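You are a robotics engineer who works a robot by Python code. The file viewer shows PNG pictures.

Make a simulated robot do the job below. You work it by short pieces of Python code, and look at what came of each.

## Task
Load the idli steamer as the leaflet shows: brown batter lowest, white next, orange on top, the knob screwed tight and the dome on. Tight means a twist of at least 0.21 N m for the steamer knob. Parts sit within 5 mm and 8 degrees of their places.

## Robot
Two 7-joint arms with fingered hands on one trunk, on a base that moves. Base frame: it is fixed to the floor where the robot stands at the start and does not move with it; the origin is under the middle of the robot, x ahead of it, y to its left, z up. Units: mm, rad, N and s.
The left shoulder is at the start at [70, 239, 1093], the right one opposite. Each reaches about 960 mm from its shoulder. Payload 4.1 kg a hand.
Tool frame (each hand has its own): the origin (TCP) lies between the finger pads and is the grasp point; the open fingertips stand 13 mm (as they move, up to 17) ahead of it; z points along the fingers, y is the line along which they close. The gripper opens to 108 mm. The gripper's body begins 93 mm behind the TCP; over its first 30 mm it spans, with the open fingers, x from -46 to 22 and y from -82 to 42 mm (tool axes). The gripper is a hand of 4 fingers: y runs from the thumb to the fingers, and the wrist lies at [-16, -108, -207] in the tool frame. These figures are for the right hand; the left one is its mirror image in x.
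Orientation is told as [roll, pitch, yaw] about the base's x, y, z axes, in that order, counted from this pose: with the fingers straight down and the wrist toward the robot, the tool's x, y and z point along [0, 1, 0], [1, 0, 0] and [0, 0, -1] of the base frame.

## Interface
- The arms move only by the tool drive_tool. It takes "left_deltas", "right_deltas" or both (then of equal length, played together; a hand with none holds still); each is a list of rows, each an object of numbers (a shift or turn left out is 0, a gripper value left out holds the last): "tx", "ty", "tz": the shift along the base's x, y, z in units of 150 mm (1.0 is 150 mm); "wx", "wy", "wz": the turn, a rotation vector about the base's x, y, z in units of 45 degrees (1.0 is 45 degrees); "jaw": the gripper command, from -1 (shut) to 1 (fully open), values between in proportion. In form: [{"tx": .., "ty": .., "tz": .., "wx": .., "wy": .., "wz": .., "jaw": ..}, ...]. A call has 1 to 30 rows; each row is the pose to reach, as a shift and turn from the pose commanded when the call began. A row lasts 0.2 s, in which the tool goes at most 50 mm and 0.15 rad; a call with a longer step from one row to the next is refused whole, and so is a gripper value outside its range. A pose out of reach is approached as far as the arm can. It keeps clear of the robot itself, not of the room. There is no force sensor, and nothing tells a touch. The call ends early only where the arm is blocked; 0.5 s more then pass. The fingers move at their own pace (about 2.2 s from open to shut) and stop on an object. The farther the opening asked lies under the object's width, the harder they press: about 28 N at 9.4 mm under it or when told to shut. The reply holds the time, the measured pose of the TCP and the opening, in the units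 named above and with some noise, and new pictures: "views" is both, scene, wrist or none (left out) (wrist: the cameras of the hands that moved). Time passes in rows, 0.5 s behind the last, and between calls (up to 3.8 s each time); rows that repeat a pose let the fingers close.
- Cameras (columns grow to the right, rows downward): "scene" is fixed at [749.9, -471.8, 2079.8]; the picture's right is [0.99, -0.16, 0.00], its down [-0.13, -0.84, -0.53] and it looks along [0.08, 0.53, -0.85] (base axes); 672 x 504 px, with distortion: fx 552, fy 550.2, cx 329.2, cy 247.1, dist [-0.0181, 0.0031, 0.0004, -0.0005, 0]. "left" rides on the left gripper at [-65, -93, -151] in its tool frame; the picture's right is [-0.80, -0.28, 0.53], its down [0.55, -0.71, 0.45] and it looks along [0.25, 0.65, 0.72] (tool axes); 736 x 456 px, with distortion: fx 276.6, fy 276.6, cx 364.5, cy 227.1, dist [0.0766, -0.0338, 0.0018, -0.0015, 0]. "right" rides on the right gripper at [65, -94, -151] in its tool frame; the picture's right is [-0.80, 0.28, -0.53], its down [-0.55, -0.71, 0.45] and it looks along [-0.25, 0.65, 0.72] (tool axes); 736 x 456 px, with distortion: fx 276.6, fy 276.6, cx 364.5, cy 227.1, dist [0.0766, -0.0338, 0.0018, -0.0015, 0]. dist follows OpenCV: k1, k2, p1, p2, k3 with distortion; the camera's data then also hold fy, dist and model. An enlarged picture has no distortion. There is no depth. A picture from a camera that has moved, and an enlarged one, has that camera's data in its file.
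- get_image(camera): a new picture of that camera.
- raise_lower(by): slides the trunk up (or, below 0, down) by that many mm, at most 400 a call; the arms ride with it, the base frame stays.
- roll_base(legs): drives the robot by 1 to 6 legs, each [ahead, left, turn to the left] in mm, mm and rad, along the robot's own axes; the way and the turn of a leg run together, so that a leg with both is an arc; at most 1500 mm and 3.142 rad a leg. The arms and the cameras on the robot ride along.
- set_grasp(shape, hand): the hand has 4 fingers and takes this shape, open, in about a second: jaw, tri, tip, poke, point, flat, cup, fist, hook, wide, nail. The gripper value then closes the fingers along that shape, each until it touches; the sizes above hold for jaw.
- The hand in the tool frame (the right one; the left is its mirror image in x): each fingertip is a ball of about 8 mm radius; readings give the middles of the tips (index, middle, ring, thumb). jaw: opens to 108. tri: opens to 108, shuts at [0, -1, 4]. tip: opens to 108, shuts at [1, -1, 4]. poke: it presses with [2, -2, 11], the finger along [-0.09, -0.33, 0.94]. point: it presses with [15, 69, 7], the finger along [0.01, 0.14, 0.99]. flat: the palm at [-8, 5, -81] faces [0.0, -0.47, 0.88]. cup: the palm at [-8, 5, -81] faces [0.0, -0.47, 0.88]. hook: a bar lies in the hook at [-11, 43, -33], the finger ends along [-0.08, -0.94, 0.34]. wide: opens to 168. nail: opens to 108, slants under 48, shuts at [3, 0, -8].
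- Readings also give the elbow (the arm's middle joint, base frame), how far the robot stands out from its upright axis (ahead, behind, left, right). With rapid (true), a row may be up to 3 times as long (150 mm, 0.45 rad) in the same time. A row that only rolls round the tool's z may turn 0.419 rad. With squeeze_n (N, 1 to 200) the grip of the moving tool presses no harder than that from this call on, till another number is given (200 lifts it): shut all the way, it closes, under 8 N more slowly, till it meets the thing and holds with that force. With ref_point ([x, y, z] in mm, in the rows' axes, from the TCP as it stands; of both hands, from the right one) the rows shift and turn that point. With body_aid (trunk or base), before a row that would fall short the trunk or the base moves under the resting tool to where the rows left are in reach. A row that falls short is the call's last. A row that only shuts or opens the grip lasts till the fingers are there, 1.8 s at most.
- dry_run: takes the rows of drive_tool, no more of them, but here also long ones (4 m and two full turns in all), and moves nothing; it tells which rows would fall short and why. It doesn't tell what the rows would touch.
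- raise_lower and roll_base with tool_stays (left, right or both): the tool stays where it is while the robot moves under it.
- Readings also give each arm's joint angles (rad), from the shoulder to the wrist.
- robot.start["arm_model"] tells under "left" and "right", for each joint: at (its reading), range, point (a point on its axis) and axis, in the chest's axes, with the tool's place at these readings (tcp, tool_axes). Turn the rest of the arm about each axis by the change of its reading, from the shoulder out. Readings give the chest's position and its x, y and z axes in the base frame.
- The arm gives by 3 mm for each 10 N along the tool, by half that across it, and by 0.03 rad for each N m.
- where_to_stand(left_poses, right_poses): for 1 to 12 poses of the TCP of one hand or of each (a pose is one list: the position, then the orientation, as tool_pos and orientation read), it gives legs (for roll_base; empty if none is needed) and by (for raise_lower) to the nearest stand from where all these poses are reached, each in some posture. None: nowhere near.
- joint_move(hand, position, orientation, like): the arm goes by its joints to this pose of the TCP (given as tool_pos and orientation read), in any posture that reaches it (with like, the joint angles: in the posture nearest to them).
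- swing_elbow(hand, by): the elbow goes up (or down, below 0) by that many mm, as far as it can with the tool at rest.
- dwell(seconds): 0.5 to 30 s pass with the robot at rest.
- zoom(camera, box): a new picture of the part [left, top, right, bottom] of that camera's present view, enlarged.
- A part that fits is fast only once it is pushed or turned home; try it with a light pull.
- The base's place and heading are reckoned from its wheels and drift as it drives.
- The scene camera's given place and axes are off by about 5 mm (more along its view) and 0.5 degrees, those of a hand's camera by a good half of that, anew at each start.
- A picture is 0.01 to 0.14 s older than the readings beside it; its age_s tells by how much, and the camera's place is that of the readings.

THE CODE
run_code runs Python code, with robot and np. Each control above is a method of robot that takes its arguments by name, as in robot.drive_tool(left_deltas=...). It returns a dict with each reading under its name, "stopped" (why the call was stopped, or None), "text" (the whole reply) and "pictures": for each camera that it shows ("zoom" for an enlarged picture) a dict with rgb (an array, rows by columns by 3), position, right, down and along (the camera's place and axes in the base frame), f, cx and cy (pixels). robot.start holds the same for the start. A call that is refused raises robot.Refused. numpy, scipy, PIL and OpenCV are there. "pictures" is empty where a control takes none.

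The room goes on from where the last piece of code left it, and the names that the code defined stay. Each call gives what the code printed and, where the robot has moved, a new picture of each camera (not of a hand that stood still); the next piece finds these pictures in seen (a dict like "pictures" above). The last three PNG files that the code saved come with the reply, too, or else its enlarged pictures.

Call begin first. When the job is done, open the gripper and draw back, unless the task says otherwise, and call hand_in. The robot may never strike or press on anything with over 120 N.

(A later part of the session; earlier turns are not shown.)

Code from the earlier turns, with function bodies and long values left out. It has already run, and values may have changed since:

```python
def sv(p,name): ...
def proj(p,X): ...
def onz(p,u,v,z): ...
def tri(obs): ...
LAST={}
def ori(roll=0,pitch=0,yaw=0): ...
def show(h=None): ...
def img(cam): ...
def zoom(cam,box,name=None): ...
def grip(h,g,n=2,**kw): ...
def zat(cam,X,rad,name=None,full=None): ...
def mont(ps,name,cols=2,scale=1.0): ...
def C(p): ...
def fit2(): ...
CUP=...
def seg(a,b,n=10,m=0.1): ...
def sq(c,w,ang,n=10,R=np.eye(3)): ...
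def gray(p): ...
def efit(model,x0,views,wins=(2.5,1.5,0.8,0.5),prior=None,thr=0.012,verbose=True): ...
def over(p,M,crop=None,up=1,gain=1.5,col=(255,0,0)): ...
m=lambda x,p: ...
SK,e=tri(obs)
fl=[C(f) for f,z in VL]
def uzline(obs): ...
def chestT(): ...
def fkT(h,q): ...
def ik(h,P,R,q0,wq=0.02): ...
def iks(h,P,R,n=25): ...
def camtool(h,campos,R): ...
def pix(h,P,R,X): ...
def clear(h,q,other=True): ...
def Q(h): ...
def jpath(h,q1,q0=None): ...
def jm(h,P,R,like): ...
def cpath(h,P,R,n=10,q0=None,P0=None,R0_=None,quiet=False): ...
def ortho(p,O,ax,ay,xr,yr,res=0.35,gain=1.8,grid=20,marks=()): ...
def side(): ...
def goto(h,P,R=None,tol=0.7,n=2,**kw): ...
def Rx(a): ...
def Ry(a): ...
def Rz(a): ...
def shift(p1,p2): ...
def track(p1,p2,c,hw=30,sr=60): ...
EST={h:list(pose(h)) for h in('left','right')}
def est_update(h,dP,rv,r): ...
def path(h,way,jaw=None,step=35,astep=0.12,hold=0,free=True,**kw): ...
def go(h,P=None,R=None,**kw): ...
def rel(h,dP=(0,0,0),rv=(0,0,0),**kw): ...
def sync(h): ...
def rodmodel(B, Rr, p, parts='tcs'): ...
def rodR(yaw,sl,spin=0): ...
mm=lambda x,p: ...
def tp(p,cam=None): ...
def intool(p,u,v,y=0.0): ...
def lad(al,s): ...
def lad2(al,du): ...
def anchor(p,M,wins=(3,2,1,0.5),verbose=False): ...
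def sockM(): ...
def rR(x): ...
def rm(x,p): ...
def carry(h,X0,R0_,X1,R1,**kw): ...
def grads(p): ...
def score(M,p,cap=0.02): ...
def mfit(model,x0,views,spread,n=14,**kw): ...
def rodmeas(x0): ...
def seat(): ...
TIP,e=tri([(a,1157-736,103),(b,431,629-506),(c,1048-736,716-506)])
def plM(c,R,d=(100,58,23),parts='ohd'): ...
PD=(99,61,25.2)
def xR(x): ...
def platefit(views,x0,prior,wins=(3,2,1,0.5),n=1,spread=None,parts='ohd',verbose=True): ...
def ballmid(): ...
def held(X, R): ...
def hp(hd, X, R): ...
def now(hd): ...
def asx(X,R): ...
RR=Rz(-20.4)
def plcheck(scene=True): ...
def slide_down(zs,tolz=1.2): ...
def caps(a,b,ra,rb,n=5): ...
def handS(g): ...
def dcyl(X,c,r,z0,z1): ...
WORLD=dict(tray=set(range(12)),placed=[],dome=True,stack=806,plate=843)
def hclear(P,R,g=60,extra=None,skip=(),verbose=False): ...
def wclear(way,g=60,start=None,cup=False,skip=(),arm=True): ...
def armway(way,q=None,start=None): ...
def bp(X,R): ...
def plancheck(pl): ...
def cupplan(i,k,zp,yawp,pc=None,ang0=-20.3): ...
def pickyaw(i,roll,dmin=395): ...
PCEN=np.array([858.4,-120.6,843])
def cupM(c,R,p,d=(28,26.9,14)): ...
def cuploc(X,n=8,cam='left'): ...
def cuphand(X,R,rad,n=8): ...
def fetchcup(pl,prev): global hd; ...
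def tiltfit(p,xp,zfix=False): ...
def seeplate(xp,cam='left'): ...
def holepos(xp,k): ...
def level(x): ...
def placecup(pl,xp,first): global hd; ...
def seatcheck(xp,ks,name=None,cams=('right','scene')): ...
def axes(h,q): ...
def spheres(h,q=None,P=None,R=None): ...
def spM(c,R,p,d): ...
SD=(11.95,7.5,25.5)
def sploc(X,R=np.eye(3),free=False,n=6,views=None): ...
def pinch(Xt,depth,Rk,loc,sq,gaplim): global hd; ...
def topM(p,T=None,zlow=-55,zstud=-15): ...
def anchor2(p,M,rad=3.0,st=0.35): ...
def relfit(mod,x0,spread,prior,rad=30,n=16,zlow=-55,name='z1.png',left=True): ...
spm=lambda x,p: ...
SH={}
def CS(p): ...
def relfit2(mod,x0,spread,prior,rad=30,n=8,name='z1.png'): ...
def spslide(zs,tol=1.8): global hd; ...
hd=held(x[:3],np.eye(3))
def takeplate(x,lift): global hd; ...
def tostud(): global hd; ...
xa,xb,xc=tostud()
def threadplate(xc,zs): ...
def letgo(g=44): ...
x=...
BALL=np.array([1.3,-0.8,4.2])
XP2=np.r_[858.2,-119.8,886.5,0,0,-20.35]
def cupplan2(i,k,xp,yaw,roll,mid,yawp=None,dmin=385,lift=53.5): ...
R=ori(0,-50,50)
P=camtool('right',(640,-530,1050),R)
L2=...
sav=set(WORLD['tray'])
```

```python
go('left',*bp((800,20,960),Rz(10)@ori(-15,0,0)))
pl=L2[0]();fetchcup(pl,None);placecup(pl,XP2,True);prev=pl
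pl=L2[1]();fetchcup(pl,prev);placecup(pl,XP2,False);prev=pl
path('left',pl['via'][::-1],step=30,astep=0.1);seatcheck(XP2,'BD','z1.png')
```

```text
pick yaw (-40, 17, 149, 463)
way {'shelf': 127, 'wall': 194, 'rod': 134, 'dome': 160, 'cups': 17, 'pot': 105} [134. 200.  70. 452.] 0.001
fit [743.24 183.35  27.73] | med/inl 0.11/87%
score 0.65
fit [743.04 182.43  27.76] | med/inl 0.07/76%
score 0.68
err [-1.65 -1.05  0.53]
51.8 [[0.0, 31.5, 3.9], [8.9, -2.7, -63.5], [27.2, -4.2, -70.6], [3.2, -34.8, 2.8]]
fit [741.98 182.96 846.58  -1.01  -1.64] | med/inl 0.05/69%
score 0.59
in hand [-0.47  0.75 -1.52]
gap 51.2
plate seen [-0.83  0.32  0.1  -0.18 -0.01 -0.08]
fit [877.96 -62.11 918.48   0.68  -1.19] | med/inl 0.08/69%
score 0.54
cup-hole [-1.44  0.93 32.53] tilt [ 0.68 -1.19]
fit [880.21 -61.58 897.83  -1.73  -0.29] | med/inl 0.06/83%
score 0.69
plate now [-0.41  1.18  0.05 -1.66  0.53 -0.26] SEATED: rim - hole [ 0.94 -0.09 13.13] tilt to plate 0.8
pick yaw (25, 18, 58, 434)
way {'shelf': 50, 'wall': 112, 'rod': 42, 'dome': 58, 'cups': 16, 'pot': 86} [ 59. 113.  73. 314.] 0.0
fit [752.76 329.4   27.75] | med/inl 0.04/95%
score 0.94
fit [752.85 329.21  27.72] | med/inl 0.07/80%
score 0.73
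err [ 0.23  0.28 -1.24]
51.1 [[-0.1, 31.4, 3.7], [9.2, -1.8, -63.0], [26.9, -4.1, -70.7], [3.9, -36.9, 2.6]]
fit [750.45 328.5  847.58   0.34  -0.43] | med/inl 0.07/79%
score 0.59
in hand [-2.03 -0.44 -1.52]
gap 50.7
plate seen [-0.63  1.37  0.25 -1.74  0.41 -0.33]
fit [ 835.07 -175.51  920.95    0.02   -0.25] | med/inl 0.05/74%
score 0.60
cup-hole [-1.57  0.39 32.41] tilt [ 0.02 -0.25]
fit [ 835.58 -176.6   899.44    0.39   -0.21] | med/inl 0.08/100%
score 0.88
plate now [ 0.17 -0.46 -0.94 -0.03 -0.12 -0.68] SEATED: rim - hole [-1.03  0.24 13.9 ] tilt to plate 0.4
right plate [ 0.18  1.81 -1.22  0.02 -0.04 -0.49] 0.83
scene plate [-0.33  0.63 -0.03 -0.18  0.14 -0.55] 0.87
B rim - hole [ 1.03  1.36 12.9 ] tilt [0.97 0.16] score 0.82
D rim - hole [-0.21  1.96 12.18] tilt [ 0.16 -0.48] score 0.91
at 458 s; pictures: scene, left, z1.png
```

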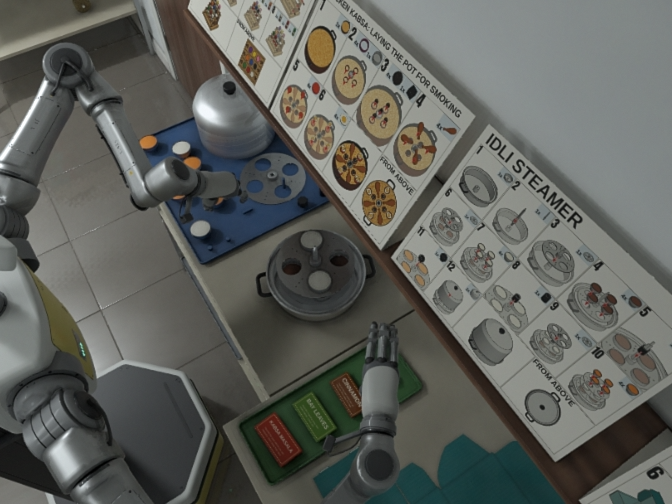

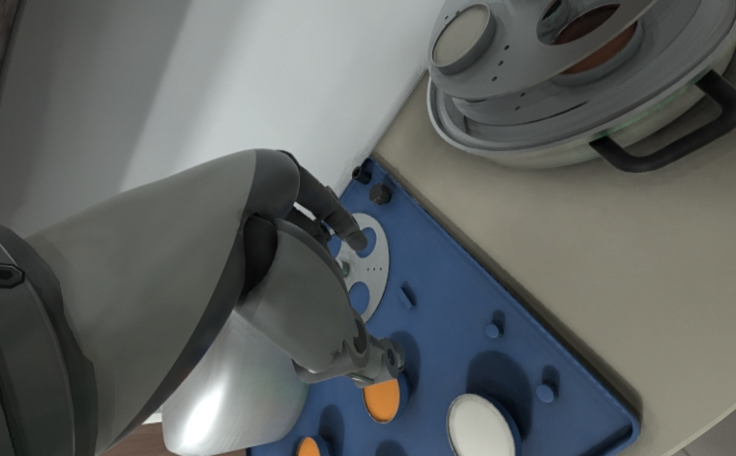

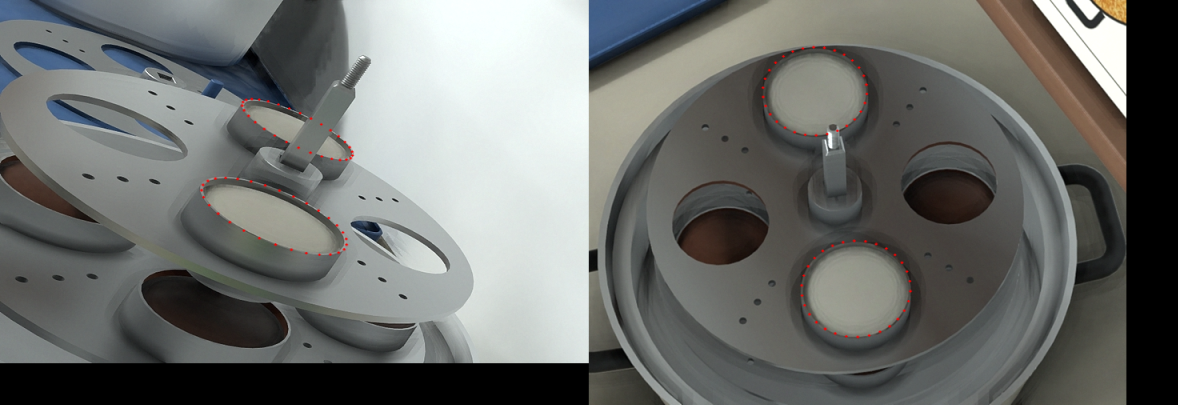

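```python
pl=L2[2]();fetchcup(pl,None);placecup(pl,XP2,True);prev=pl
pl=L2[3]();plancheck(pl);fetchcup(pl,prev);show('left');print(clear('left',Q('left')));placecup(pl,XP2,False);prev=pl
path('left',pl['via'][::-1][:4],step=30,astep=0.1);seatcheck(XP2,'ABCD','z1.png')
```

```text
pick yaw (-40, 51, 208, 390)
way {'shelf': 176, 'wall': 256, 'rod': 214, 'dome': 213, 'cups': 17, 'pot': 143} [181. 267.  70. 499.] 0.0
fit [665.14 183.3   27.76] | med/inl 0.06/79%
score 0.71
fit [666.1  182.96  27.74] | med/inl 0.05/75%
score 0.68
err [ 0.46 -0.04 -0.22]
50.2 [[0.2, 29.8, 5.3], [9.4, -2.6, -63.2], [27.2, -5.7, -70.4], [3.1, -36.6, 2.5]]
fit [663.66 183.98 847.     2.03  -0.76] | med/inl 0.10/68%
score 0.52
in hand [-1.72  0.96 -1.06]
gap 48.3
plate seen [-0.74 -0.97  0.72  0.01  0.05 -0.49]
fit [800.5  -98.21 917.62   1.25   2.01] | med/inl 0.11/73%
score 0.57
cup-hole [ 0.83  0.08 31.72] tilt [1.25 2.01]
fit [799.9  -99.42 899.62   0.3   -0.61] | med/inl 0.07/79%
score 0.67
plate now [-0.91  0.2   0.63 -0.49 -0.92 -0.34] SEATED: rim - hole [ 0.42 -1.43 13.58] tilt to plate 0.8
pick yaw (40, 22, 27, 471)
10 A pick {'shelf': 199, 'wall': 260, 'rod': 511, 'dome': 27, 'cups': 22, 'pot': 410}
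   carry {'shelf': 25, 'wall': 90, 'rod': 26, 'dome': 29, 'cups': 15, 'pot': 69} down {'shelf': 25, 'wall': 87, 'rod': 23, 'dome': 436, 'cups': 7, 'pot': 50}
   arm [ 1.22  1.67 -1.83  2.03  0.57 -0.75  2.01] [143. 217.  45. 368.] 0.0 [ 1.7   0.28 -1.64  1.33  1.12 -1.4   2.17] [ 29.  88.  64. 113.] 0.0
way {'shelf': 126, 'wall': 201, 'rod': 34, 'dome': 22, 'cups': 17, 'pot': 86} [133. 213.  70. 236.] 0.0
fit [745.27 483.77  27.8 ] | med/inl 0.18/78%
score 0.64
fit [745.91 483.89  27.75] | med/inl 0.05/78%
score 0.72
err [ 1.72 -0.62 -0.47]
49.9 [[0.5, 29.6, 3.8], [9.0, -3.3, -63.5], [27.2, -3.7, -71.1], [4.4, -37.3, 2.7]]
fit [743.19 483.7  845.83   2.24   1.51] | med/inl 0.07/67%
score 0.52
in hand [-1.43 -0.4  -3.24]
gap 50.5
left [ 916.74 -141.88  943.  ] [-10.08   0.34  35.33] gap 50.5 tip q [ 1.75  0.3  -1.57  1.35  1.15 -1.46  2.14] elb [ 634.21  143.83 1184.5 ]
[ 31.  91. 178. 181.]
plate seen [-0.54 -0.3  -0.59  2.35 -4.53 -0.56]
fit [ 913.85 -142.57  922.71    1.17    2.24] | med/inl 0.12/70%
score 0.58
cup-hole [ 0.3   0.   36.55] tilt [1.17 2.24]
fit [ 913.28 -143.46  902.43    0.25   -2.24] | med/inl 0.12/81%
score 0.67
plate now [-0.66 -1.15 -1.35  4.42 -8.21 -0.48] SEATED: rim - hole [ 0.6   0.18 10.85] tilt to plate 7.3
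right plate [ 0.02  1.8  -1.28  0.04 -0.12 -0.38] 0.62
scene plate [-0.55  0.46 -0.02 -0.17  0.01 -0.49] 0.85
A rim - hole [-0.27  0.88 12.64] tilt [ 0.08 -0.37] score 0.93
B rim - hole [ 0.99  1.47 12.98] tilt [ 0.96 -0.15] score 0.84
C rim - hole [ 0.14 -0.6  12.78] tilt [ 0.27 -0.26] score 0.94
D rim - hole [-0.17  2.04 12.2 ] tilt [ 0.32 -0.42] score 0.92
at 516 s; pictures: scene, left, z1.png
```

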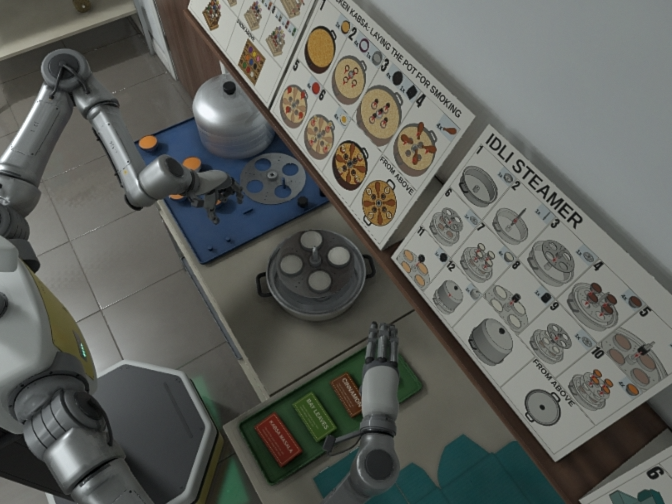

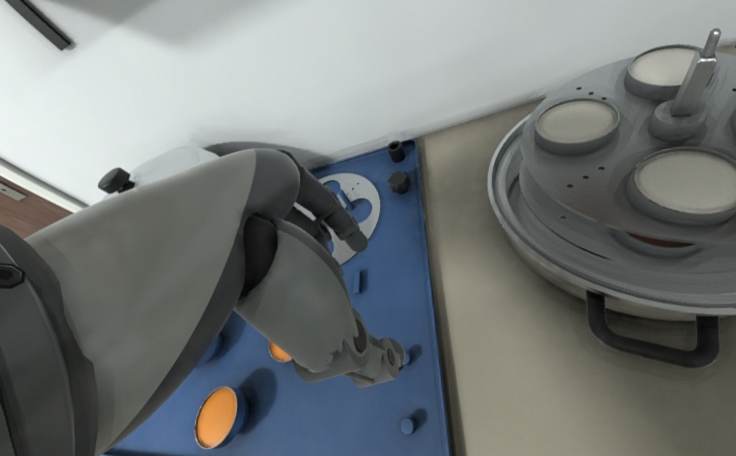

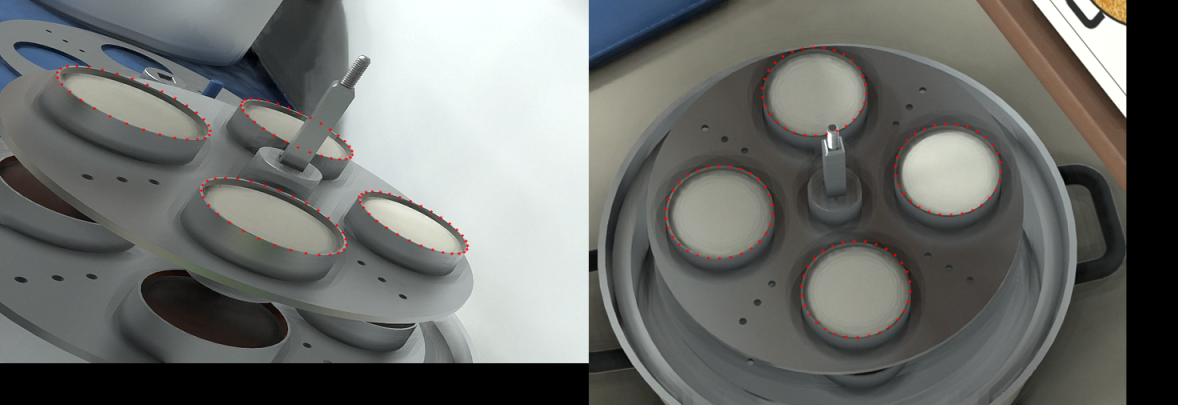

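```python
BALL=np.array([0.3,-0.8,3.6]);S2=np.array([1035.3,118,810.])
grip('left',36)
f1=C(img('left'));br1=C(zoom('left',[0,0,123,76]));a1=C(zat('left',S2,45))
Rk=Rz(50)@ori(-28,0,0)
way=[bp((900,150,900),Rk)];print(wclear(way,36),armway(way));path('left',way)
f2=C(img('left'));a2=C(zat('left',S2,45));c2=C(zat('right',S2,40))
mont([br1,a1,a2,c2],'z1.png',scale=0.8)
```

```text
{'shelf': 110, 'wall': 125, 'rod': 209, 'dome': 144, 'cups': 151, 'pot': 124} (array([ 1.43,  1.02, -1.59,  1.97,  0.71, -1.32,  2.53]), array([111., 125., 127., 457.]), np.float64(0.0))
at 520 s; pictures: scene, left, z1.png
```

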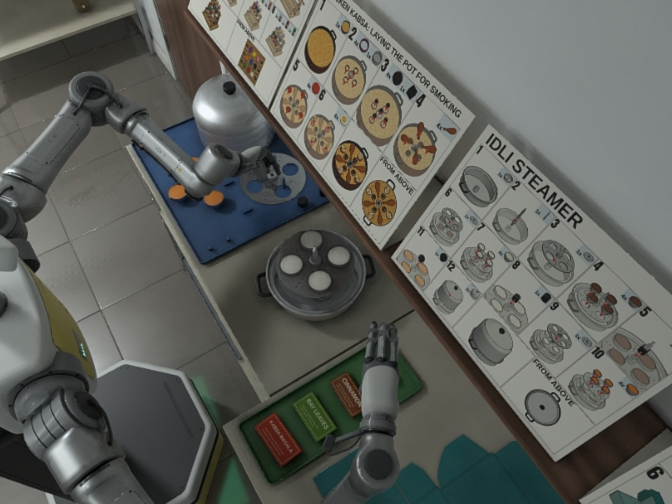

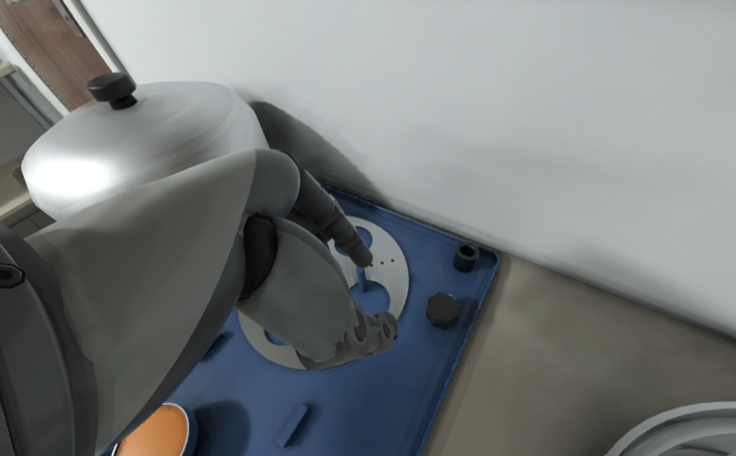

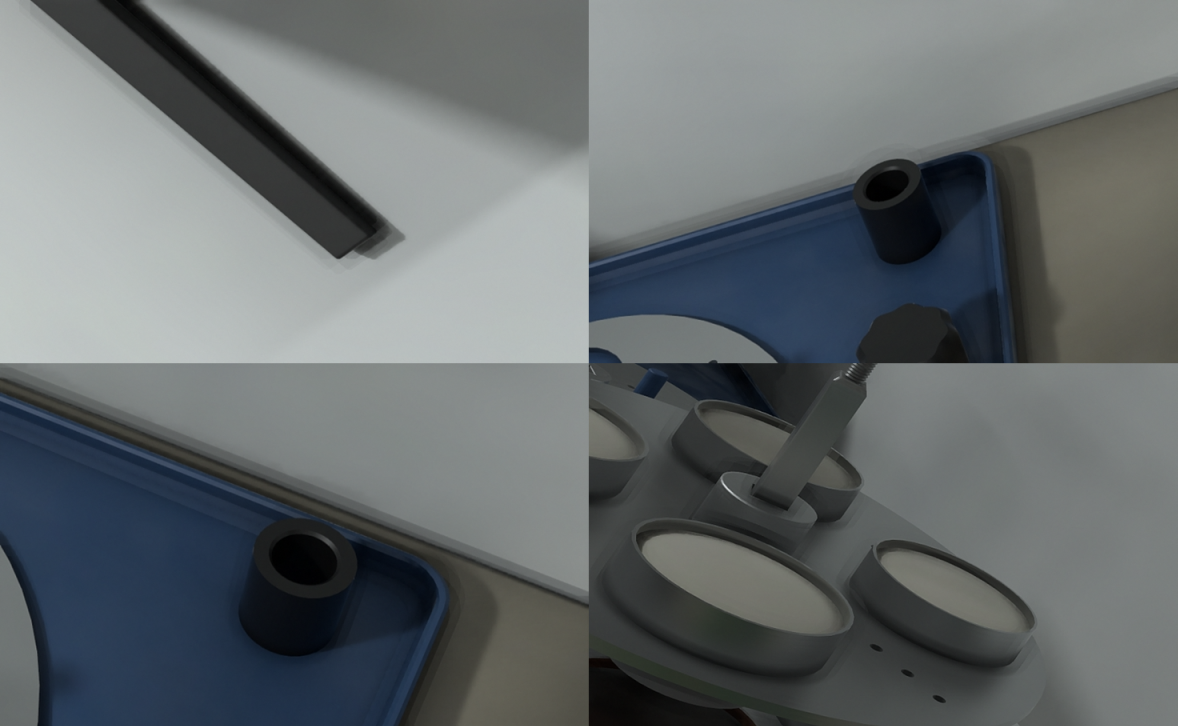

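```python
X,e=tri([(a1,(887-589)/.8,184/.8),(a2,304/.8,(559-363)/.8)]);print('spacer',X,e)
f=lambda x,p:spM(x[:3],np.eye(3),p,x[3:6])
for p in (a1,a2): x=mfit(f,np.r_[X,SD[:2],26.6],[p],np.array([1,1,0,0.2,0.2,1]),n=6,wins=(2,1,0.5),prior=[3,3,0.02,1,1,3],thr=0.006)
S2=x[:3];SD=(11.95,7.5,26.6)
print('table back edge',onz(a2,586/.8,(603-363)/.8,781),onz(a2,0,(381-363)/.8,781),onz(a1,735,88/.8,781))
print('tray rim',onz(a2,150/.8,(452-363)/.8,791))
print('bracket',tri([(br1,338/.8,258/.8),(fl[5],139,119)]),tri([(br1,378/.8,232/.8),(fl[5],147,110)]))
for yaw in (50,60,70,80,90):
  for roll in (-28,-35):
    R=Rz(yaw)@ori(roll,0,0);P,_=bp(S2-[0,0,7],R);print(yaw,roll,'max u',1052-hclear(P,R,34)['wall'],*armway([(P+[-20,0,60],R),(P,R)]))
```

```text
spacer [1027.06  116.91  813.19] [1.08 1.08]
fit [1027.69  116.12  813.19   11.78    7.23   25.38] | med/inl 0.07/96%
score 0.96
fit [1027.2   118.    813.19   11.71    7.3    25.21] | med/inl 0.09/90%
score 0.89
table back edge [1072.6    56.12  781.  ] [1071.24  224.08  781.  ] [1073.16   19.65  781.  ]
tray rim [1058.34  169.37  791.  ]
bracket (array([1072.56,  500.79, 1090.67]), array([0.97, 0.97])) (array([1078.84,  485.38, 1089.81]), array([0.42, 0.42]))
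50 -28 max u 1054 [ 1.35  0.67 -1.62  1.33  0.7  -1.05  2.39] [ 95.  -2.  34. 476.] 0.0
50 -35 max u 1053 [ 1.3   0.71 -1.6   1.37  0.55 -0.99  2.52] [106.   1.  29. 485.] 0.0
60 -28 max u 1049 [ 1.37  0.61 -1.62  1.29  0.73 -1.19  2.51] [ 95.   7.  34. 456.] 0.0
60 -35 max u 1049 [ 1.32  0.65 -1.61  1.35  0.59 -1.15  2.64] [106.  10.  29. 464.] 0.0
70 -28 max u 1045 [ 1.38  0.54 -1.62  1.21  0.79 -1.31  2.61] [ 93.  15.  34. 429.] 0.0
70 -35 max u 1045 [ 1.34  0.58 -1.62  1.29  0.65 -1.29  2.75] [105.  15.  29. 436.] 0.0
80 -28 max u 1041 [ 1.4   0.46 -1.62  1.1   0.85 -1.42  2.69] [ 92.  15.  34. 403.] 0.0
80 -35 max u 1041 [ 1.36  0.5  -1.61  1.2   0.72 -1.41  2.83] [104.  15.  29. 410.] 0.0
90 -28 max u 1036 [ 1.41  0.35 -1.61  0.94  0.92 -1.51  2.75] [ 91.  15.  34. 379.] 0.0
90 -35 max u 1036 [ 1.38  0.4  -1.61  1.06  0.79 -1.51  2.9 ] [103.  16.  29. 385.] 0.0
at 520 s; pictures: none, as the robot has not moved
```

```python
import inspect
_hclear=hclear
def hclear(*a,**k):
    o=_hclear(*a,**k);o['wall']+=19;return o
_clear=clear
def clear(h,q):
    c=_clear(h,q);c[1]+=16;return c
S2=onz(a2,*proj(a2,S2)[0],810);print(S2)
Rk=Rz(55)@ori(-28,0,0)
go('left',*bp(S2+[-25,0,55],Rk),step=25);go('left',*bp(S2+[0,0,20],Rk),step=10);show('left')
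pinch(S2,8,Rk,sploc,8,(16,26))
rel('left',(-10,0,40),step=12);print(LAST['left_finger_gap'],LAST['left_fingertips'])
Rl=Rz(15)@ori(-28,0,0)
way=[bp((900,90,930),Rz(35)@ori(-28,0,0)),bp((840,20,995),Rl),bp(np.r_[TIP[:2],995],Rl)]
cl=wclear(way,24);print(cl,armway(way));assert min(cl.values())>15
for cam,p in (('right',C(zat('right',TIP-[0,0,15],40))),('scene',C(zat('scene',TIP,25)))): SH[cam]=anchor2(p,topM(p,zlow=-50))['shift']
path('left',way,step=25,astep=0.08);print(LAST['left_finger_gap'],LAST['left_fingertips'])
X=EST['left'][0]+EST['left'][1]@BALL+[0,0,8]
x=relfit2(spm,np.r_[X,0,0],[2.5,2.5,2,4,4],[3,3,3,6,6],n=24);R=Ry(x[4])@Rx(x[3]);print('bottom - stud',x[:3]-R[:,2]*SD[2]-TIP)
```

```text
[1029.68  118.33  810.  ]
left [1029.17  121.97  831.8 ] [-28.02  -0.29  55.21] gap 36.3 tip q [ 1.39  0.66 -1.61  1.34  0.73 -1.15  2.44] elb [ 619.01  317.36 1087.8 ]
fit [1030.25  117.15  810.     -0.     -0.  ] | med/inl 0.11/89%
score 0.71
fit [1030.45  117.04  810.     -0.      0.  ] | med/inl 0.08/94%
score 0.80
err [ 0.6  -0.51 -0.09]
22.0 [[-0.7, 13.5, 3.8], [8.9, -3.6, -62.0], [26.8, -4.9, -71.2], [1.1, -20.2, 2.7]]
22.0 [[-0.7, 13.5, 3.8], [9.1, -2.6, -62.8], [26.8, -4.9, -71.2], [1.1, -20.2, 2.7]]
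{'shelf': 79, 'wall': 28, 'rod': 29, 'dome': 166, 'cups': 87, 'pot': 101} (array([ 1.71,  0.69, -1.52,  1.87,  0.94, -1.13,  2.2 ]), array([ 77.,  50.,  99., 280.]), np.float64(0.0))
anchor right [-1.08  0.84] 0.77
anchor scene [-0.79 -0.81] 0.89
18.2 [[-0.8, 15.7, 4.6], [8.9, -2.2, -63.7], [26.7, -3.8, -70.7], [0.5, -18.0, 2.6]]
fit [ 856.68 -123.92 1001.86   -0.19    4.8    -2.28    0.23] | med/inl 0.22/87% 0.19/74% 0.13/82%
score 0.73
bottom - stud [-3.5  -3.16 14.35]
at 533 s; pictures: scene, left, z1.png
```

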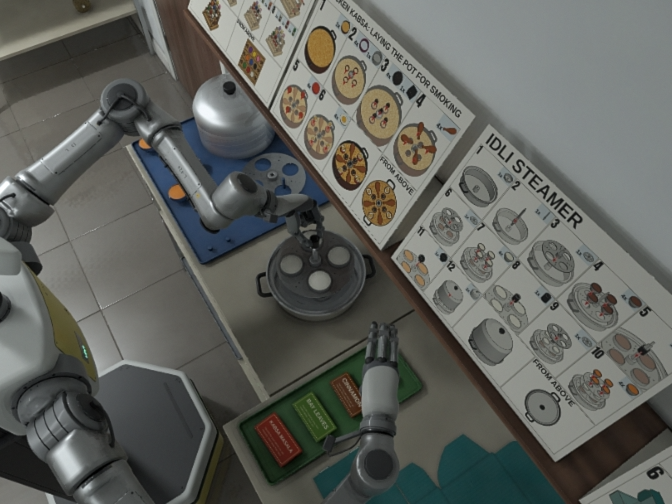

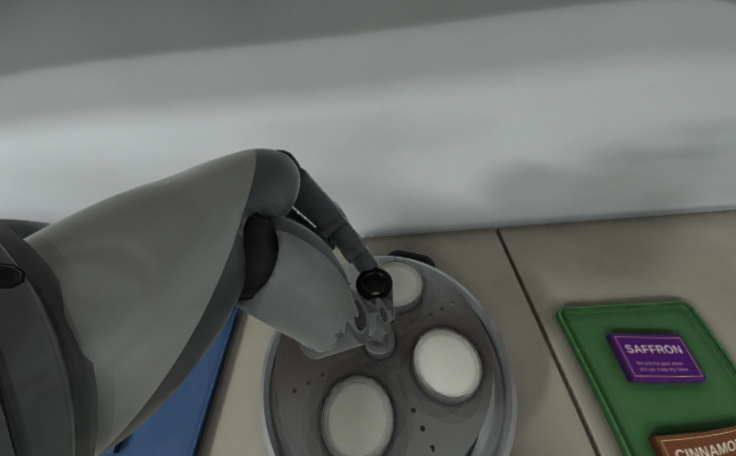

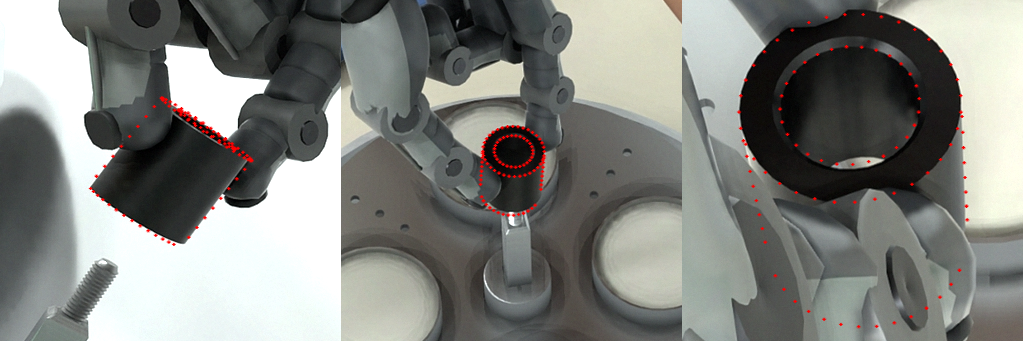

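```python
SD=(11.9,7.45,25.3)
x=relfit2(spm,x-[0,0,0.5,0,2],[1.5,1.5,1,3,3],[3,3,3,6,6],n=24,name='z2.png');R=Ry(x[4])@Rx(x[3]);print('bottom - stud',x[:3]-R[:,2]*SD[2]-TIP)
hd=held(x[:3],R)
go('left',*hp(hd,TIP+[0,0,SD[2]+4],np.eye(3)),step=4,astep=0.02)
x=relfit2(spm,np.r_[now(hd)[0],0,0],[1.5,1.5,1,2,2],[3,3,3,5,5],n=14);R=Ry(x[4])@Rx(x[3]);print('bottom - stud',x[:3]-R[:,2]*SD[2]-TIP)
```

```text
fit [ 856.56 -123.8  1001.61    0.13    3.43   -2.13   -0.08] | med/inl 0.18/82% 0.16/81% 0.09/78%
score 0.73
bottom - stud [-2.91 -2.89 15.36]
fit [ 859.84 -120.09  988.55   -0.24   -0.16   -0.8     0.31] | med/inl 0.19/84% 0.16/79% 0.13/85%
score 0.73
bottom - stud [1.96 0.66 2.25]
at 534 s; pictures: scene, left, z2.png, z1.png
```

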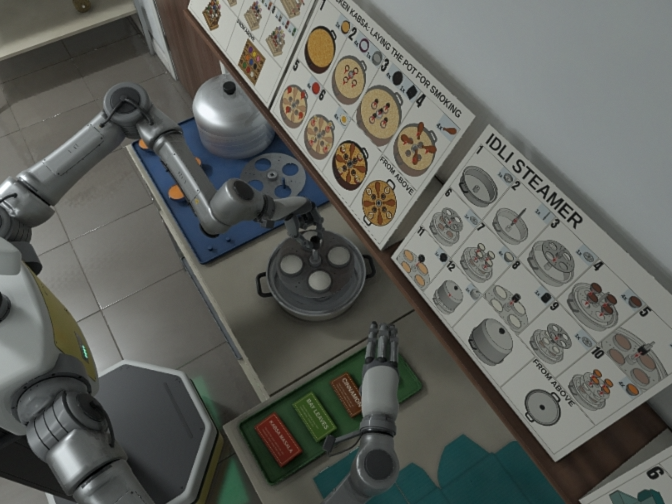

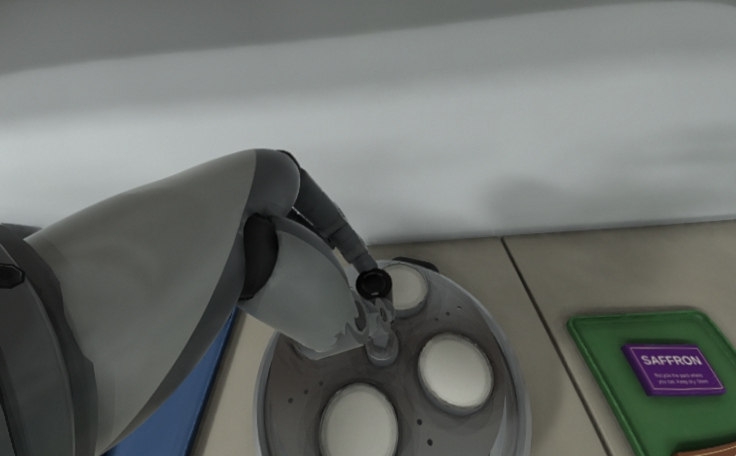

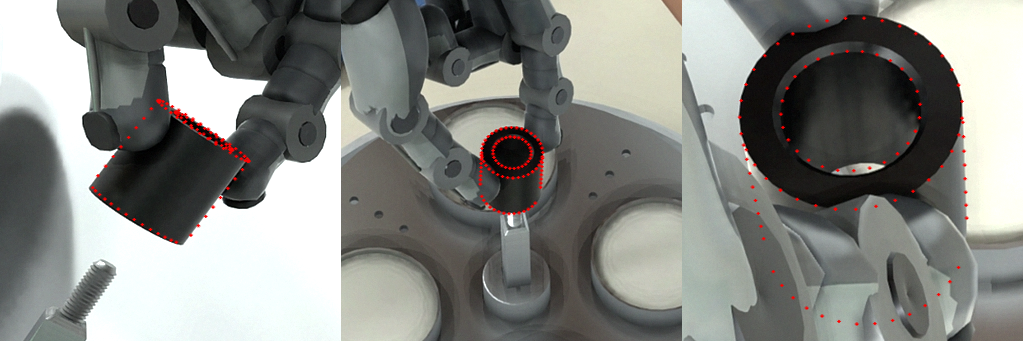

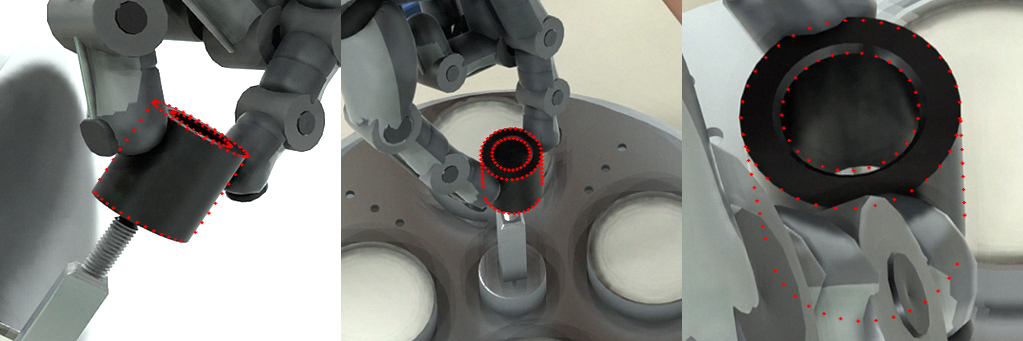

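```python
hd=held(x[:3],np.eye(3))
rel('left',np.r_[TIP[:2]-x[:2],-1]);rel('left',(0,0,-13.5),step=3)
x=relfit2(spm,np.r_[now(hd)[0],0,0],[1.5,1.5,1,2,2],[3,3,3,5,5],n=12);R=Ry(x[4])@Rx(x[3]);d=x[:3]-R[:,2]*SD[2]-TIP;print('bottom - stud',d)
assert np.linalg.norm(d[:2])<2.5
hd=held(x[:3],np.eye(3));rel('left',np.r_[-d[:2]*0.8,-1])
ok=spslide([960,942,929]);print(ok)
c=CS(zat('right',SK+[0,0,105],45));mont([c],'z1.png',cols=1)
```

```text
fit [ 858.42 -121.42  973.55   -0.6    -0.37   -1.34    1.14] | med/inl 0.16/86% 0.10/80% 0.11/90%
score 0.74
bottom - stud [  0.63  -0.83 -12.75]
fit [ 857.22 -119.37  972.46   -0.03   -0.02] | med/inl 0.11/89%
score 0.66
fit [ 857.19 -119.35  960.     -0.     -0.  ] | med/inl 0.11/92%
score 0.65
960 slip [ 0.03 -0.02 -0.02] lag 0.6 18.7
fit [ 857.34 -119.42  942.     -0.     -0.  ] | med/inl 0.09/87%
score 0.54
942 slip [-0.07  0.1   0.05] lag 0.7 18.4
fit [ 857.07 -119.32  929.      0.     -0.  ] | med/inl 0.11/85%
score 0.51
929 slip [ 0.07 -0.13 -0.05] lag 0.5 18.7
True
at 542 s; pictures: scene, left, z1.png
```

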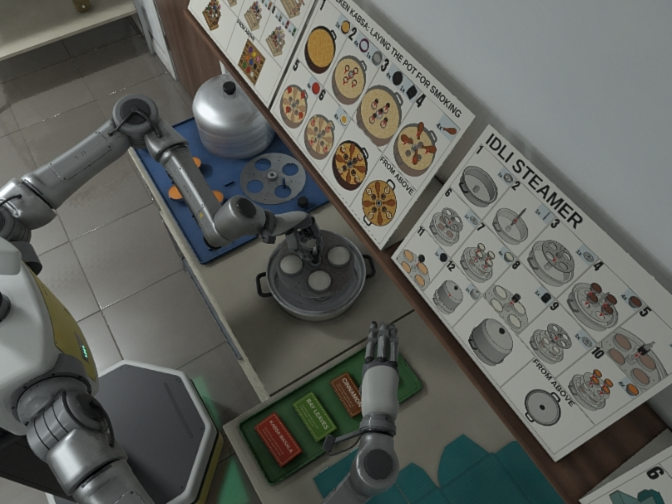

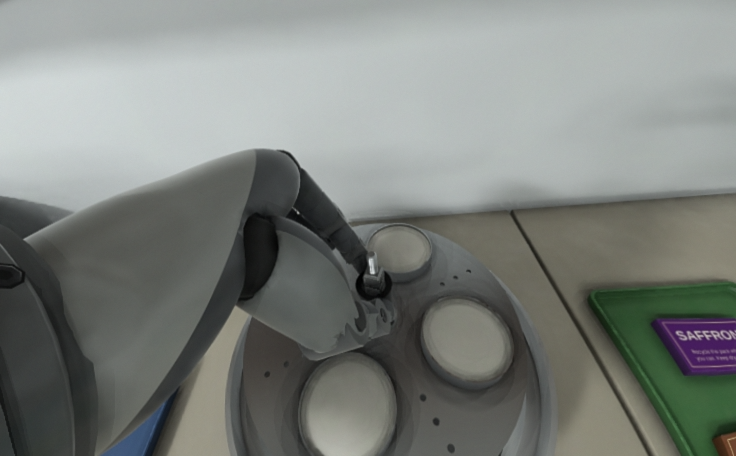

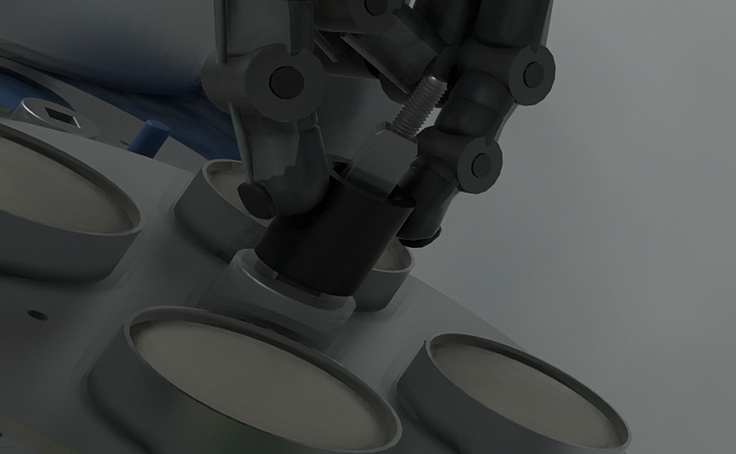

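```python
rel('left',(0,0,-3.8),step=1.5,free=False);letgo(40)
V=[CS(zat('right',SK+[0,0,100],30)),CS(zat('scene',SK+[0,0,105],25))]
x=mfit(lambda x,p:spM(x[:3],np.eye(3),p,SD),np.r_[SK[:2],926],V,np.array([1,1,1.5]),n=8,wins=(1.5,0.8,0.5),prior=[2,2,2],thr=0.006)
sv(over(V[0],spM(x[:3],np.eye(3),V[0],SD),200,1,2.2),'z2.png');assert abs(x[2]-926)<1.8
Rk=Rz(35)@ori(-28,0,0);c0=np.array([932.8,250.4,787.5])
way=[bp((840,60,980),Rz(25)@ori(-28,0,0)),bp(c0+[-20,-30,110],Rk),bp(c0+[0,0,45],Rk)];print(wclear(way+[bp(c0+[0,0,10],Rk)],42),armway(way))
grip('left',42,n=1);path('left',way[:2],step=30);go('left',*way[2],step=12);show('left')
a=C(zat('left',c0,100))
x=platefit([a],np.r_[c0,0,0,-0.7],[5,5,3,0.2,0.2,3],n=8,spread=np.array([1.5,1.5,1.5,0,0,2]))
go('left',*bp(x[:3]+[0,0,15],Rk),step=7)
xa,a=takeplate(x,54)
xa,xb,xc=tostud()
```

```text
fit [ 858.44 -120.11  927.47] | med/inl 0.17/92% 0.21/69%
score 0.72
{'shelf': 89, 'wall': 101, 'rod': 59, 'dome': 19, 'cups': 90, 'pot': 132} (array([ 1.29,  1.17, -1.62,  1.76,  0.63, -0.79,  2.19]), array([ 83.,  95.,  60., 357.]), np.float64(0.0))
left [932.14 252.45 836.5 ] [-28.07   0.06  34.98] gap 41.4 tip q [ 1.26  1.17 -1.6   1.78  0.61 -0.81  2.2 ] elb [ 513.35  479.21 1114.7 ]
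fit [933.22 249.5  786.34   0.11  -0.09   0.09] | med/inl 0.13/65%
score 0.69
fit [933.32 250.6  786.1    0.05  -0.23   0.15] | med/inl 0.12/62%
err [ 0.11  1.06 -4.46]
fit [933.15 250.76 785.22   0.06  -0.24   0.16] | med/inl 0.11/66%
err [ 0.22  0.67 -1.27]
fit [932.73 250.62 784.27   0.09  -0.27   0.18] | med/inl 0.11/67%
err [-0.19  0.32 -1.75]
fit [932.6  250.69 783.59  -0.17  -0.28   0.23] | med/inl 0.14/65%
err [ 0.06  0.54 -1.74]
23.7 [[-0.8, 18.9, 4.0], [8.3, -3.0, -57.9], [26.7, -8.2, -66.8], [1.0, -18.8, 3.6]]
fit [933.   250.65 784.87  -0.09  -0.26   0.14] | med/inl 0.11/68%
plate [933.09 250.4  791.18  -0.36   0.21  -0.62] slip [ 0.17 -0.15  0.9 ] [ 0.87 -0.02  0.39] score 0.69 read z 804.4 cmd z 806.3
plate [934.87 250.99 839.11  -0.09  -0.86  -1.44] slip [-0.37  0.16 -0.31] [-0.08 -0.7   0.93] score 0.66 read z 853.6 cmd z 853.8
22.0 [[-1.3, 19.3, 4.1], [8.6, -2.6, -63.9], [27.8, -3.7, -71.0], [0.9, -18.7, 3.7]]
{'shelf': 68, 'wall': 105, 'rod': 35, 'dome': 20, 'cups': 93, 'pot': 147} (array([ 1.7 ,  0.68, -1.49,  1.87,  0.94, -1.18,  2.2 ]), array([ 66.,  96.,  87., 279.]), np.float64(0.0))
anchor right [-0.95  0.8 ] 0.61
anchor scene [-0.79 -0.89] 0.79
[[-1.3, 19.3, 4.1], [8.6, -2.6, -63.9], [27.8, -3.7, -71.0], [0.9, -18.7, 3.7]]
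plate [ 857.7  -120.85  971.4     0.27    0.18  -20.72] slip [-0.    0.08  0.27] [0.08 0.1  0.11] score 0.61 read z 986.0 cmd z 986.4
fit [ 858.52 -120.4   967.92    0.59    0.58  -20.82] | med/inl 0.14/75%
fit [ 857.74 -121.7   969.75    1.46   -0.06  -20.81] | med/inl 0.31/57% 0.20/48%
stud [ 857.95 -120.85  961.  ]
at 569 s; pictures: scene, left, z2.png, z1.png
```

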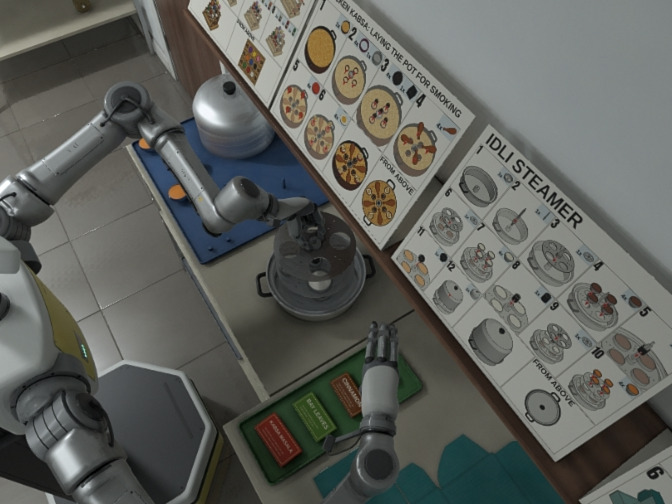

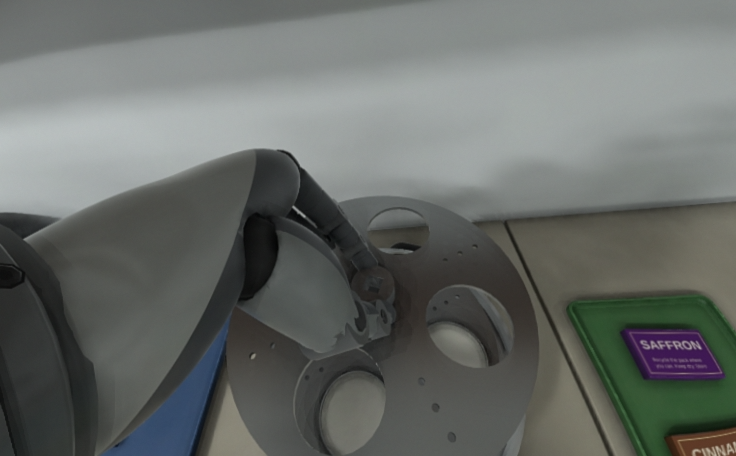

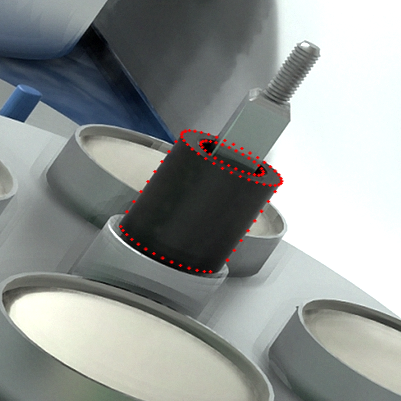

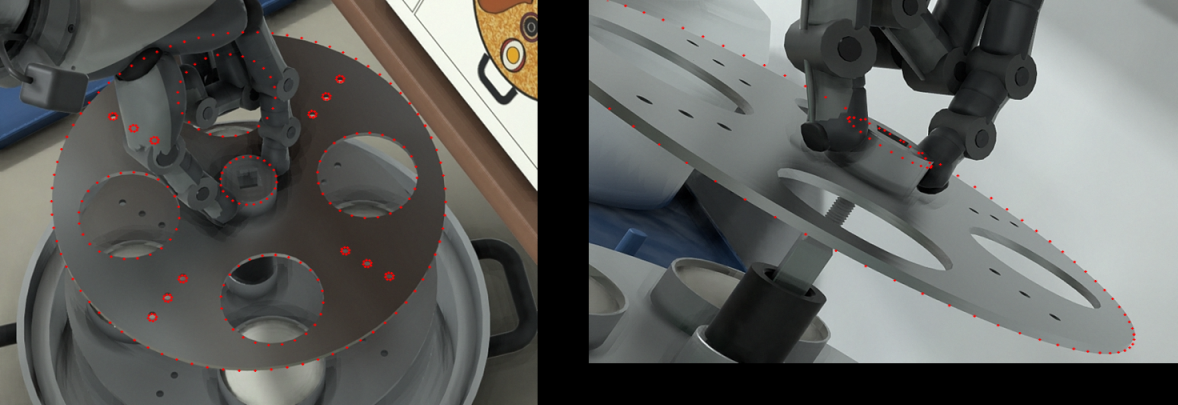

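```python
X=now(hd)[0];b=CS(zat('scene',X,100));c=CS(zat('right',X,75))
xc=platefit([b,c],np.r_[X[:2],969.5,0.3,0.2,-20.7],[5,5,5,1,1,3],n=14,spread=np.array([1.5,1.5,2,0.7,0.7,0.3]),wins=(2,1,0.5));print(TIP)
mont([over(b,plM(xc[:3],xR(xc),PD,'ohdb')),over(c,plM(xc[:3],xR(xc),PD,'ohb'))],'z1.png',scale=0.8)
```

```text
fit [ 857.53 -121.84  970.74    0.4     0.45  -20.9 ] | med/inl 0.19/75% 0.08/88%
score 0.77
[ 857.95 -120.85  961.  ]
at 569 s; pictures: z1.png
```

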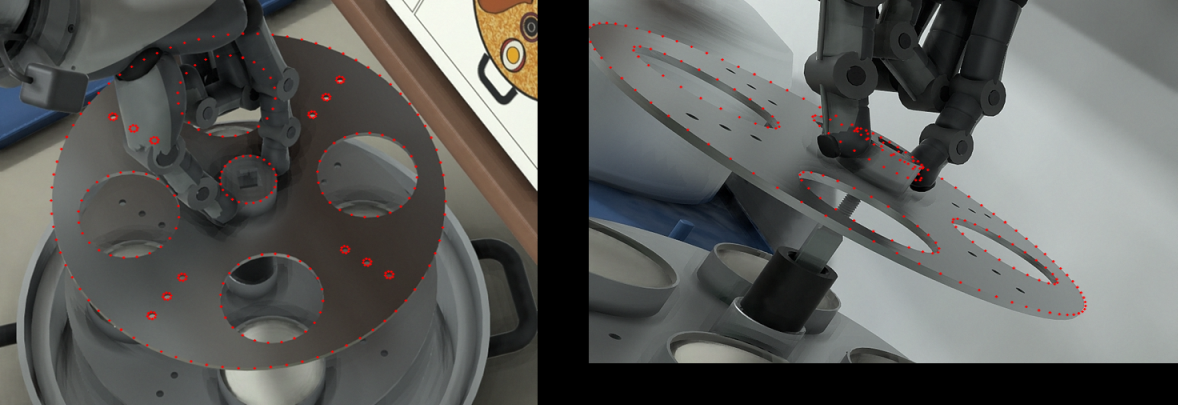

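```python
xc2=xc.copy();xc2[:2]=xc[:2]*0.75+np.array([857.7,-120.85])*0.25
if threadplate(xc2,[934,930.3]):
    letgo()
    XP3=np.r_[PCEN[:2],930.5,0,0,-20.5]
    a=C(zat('left',XP3[:3],100));b=C(zat('scene',XP3[:3],100));c=C(zat('right',XP3[:3]-[0,0,15],100))
    for p in (a,b,c): x,s=tiltfit(p,XP3,p is b);print(x,s)
    mont([over(c,plM(x[:3],xR(x),PD,'ob')),C(zat('left',TIP-[0,0,12],18))],'z1.png')
```

```text
plate [ 858.03 -120.07  955.75    0.2     0.21  -20.69] slip [ 0.   -0.03 -0.1 ] [ 0.03 -0.06 -0.05] score 0.64 read z 969.9 cmd z 970.6
plate [ 858.05 -120.34  944.65   -0.85   -0.13  -20.61] slip [-0.19 -0.09  0.1 ] [-0.05 -1.17 -0.1 ] score 0.59 read z 959.2 cmd z 959.6
plate [ 858.12 -120.21  933.94   -0.13   -0.05  -20.71] slip [-0.07  0.02  0.1 ] [-0.11 -0.45  0.05] score 0.60 read z 947.7 cmd z 949.0
plate [ 858.15 -120.24  930.31   -0.44   -0.45  -20.72] slip [-0.13  0.04  0.05] [-0.37 -0.86  0.19] score 0.64 read z 945.5 cmd z 945.3
[ 857.81 -120.42  930.47   -0.     -0.35  -20.57] 0.7210796028349651
[ 857.41 -119.23  930.46   -0.14   -0.13  -20.62] 0.9054690637974508
[ 858.53 -118.47  928.76    0.06   -0.17  -20.71] 0.8890079083196288
at 580 s; pictures: scene, left, z1.png
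```

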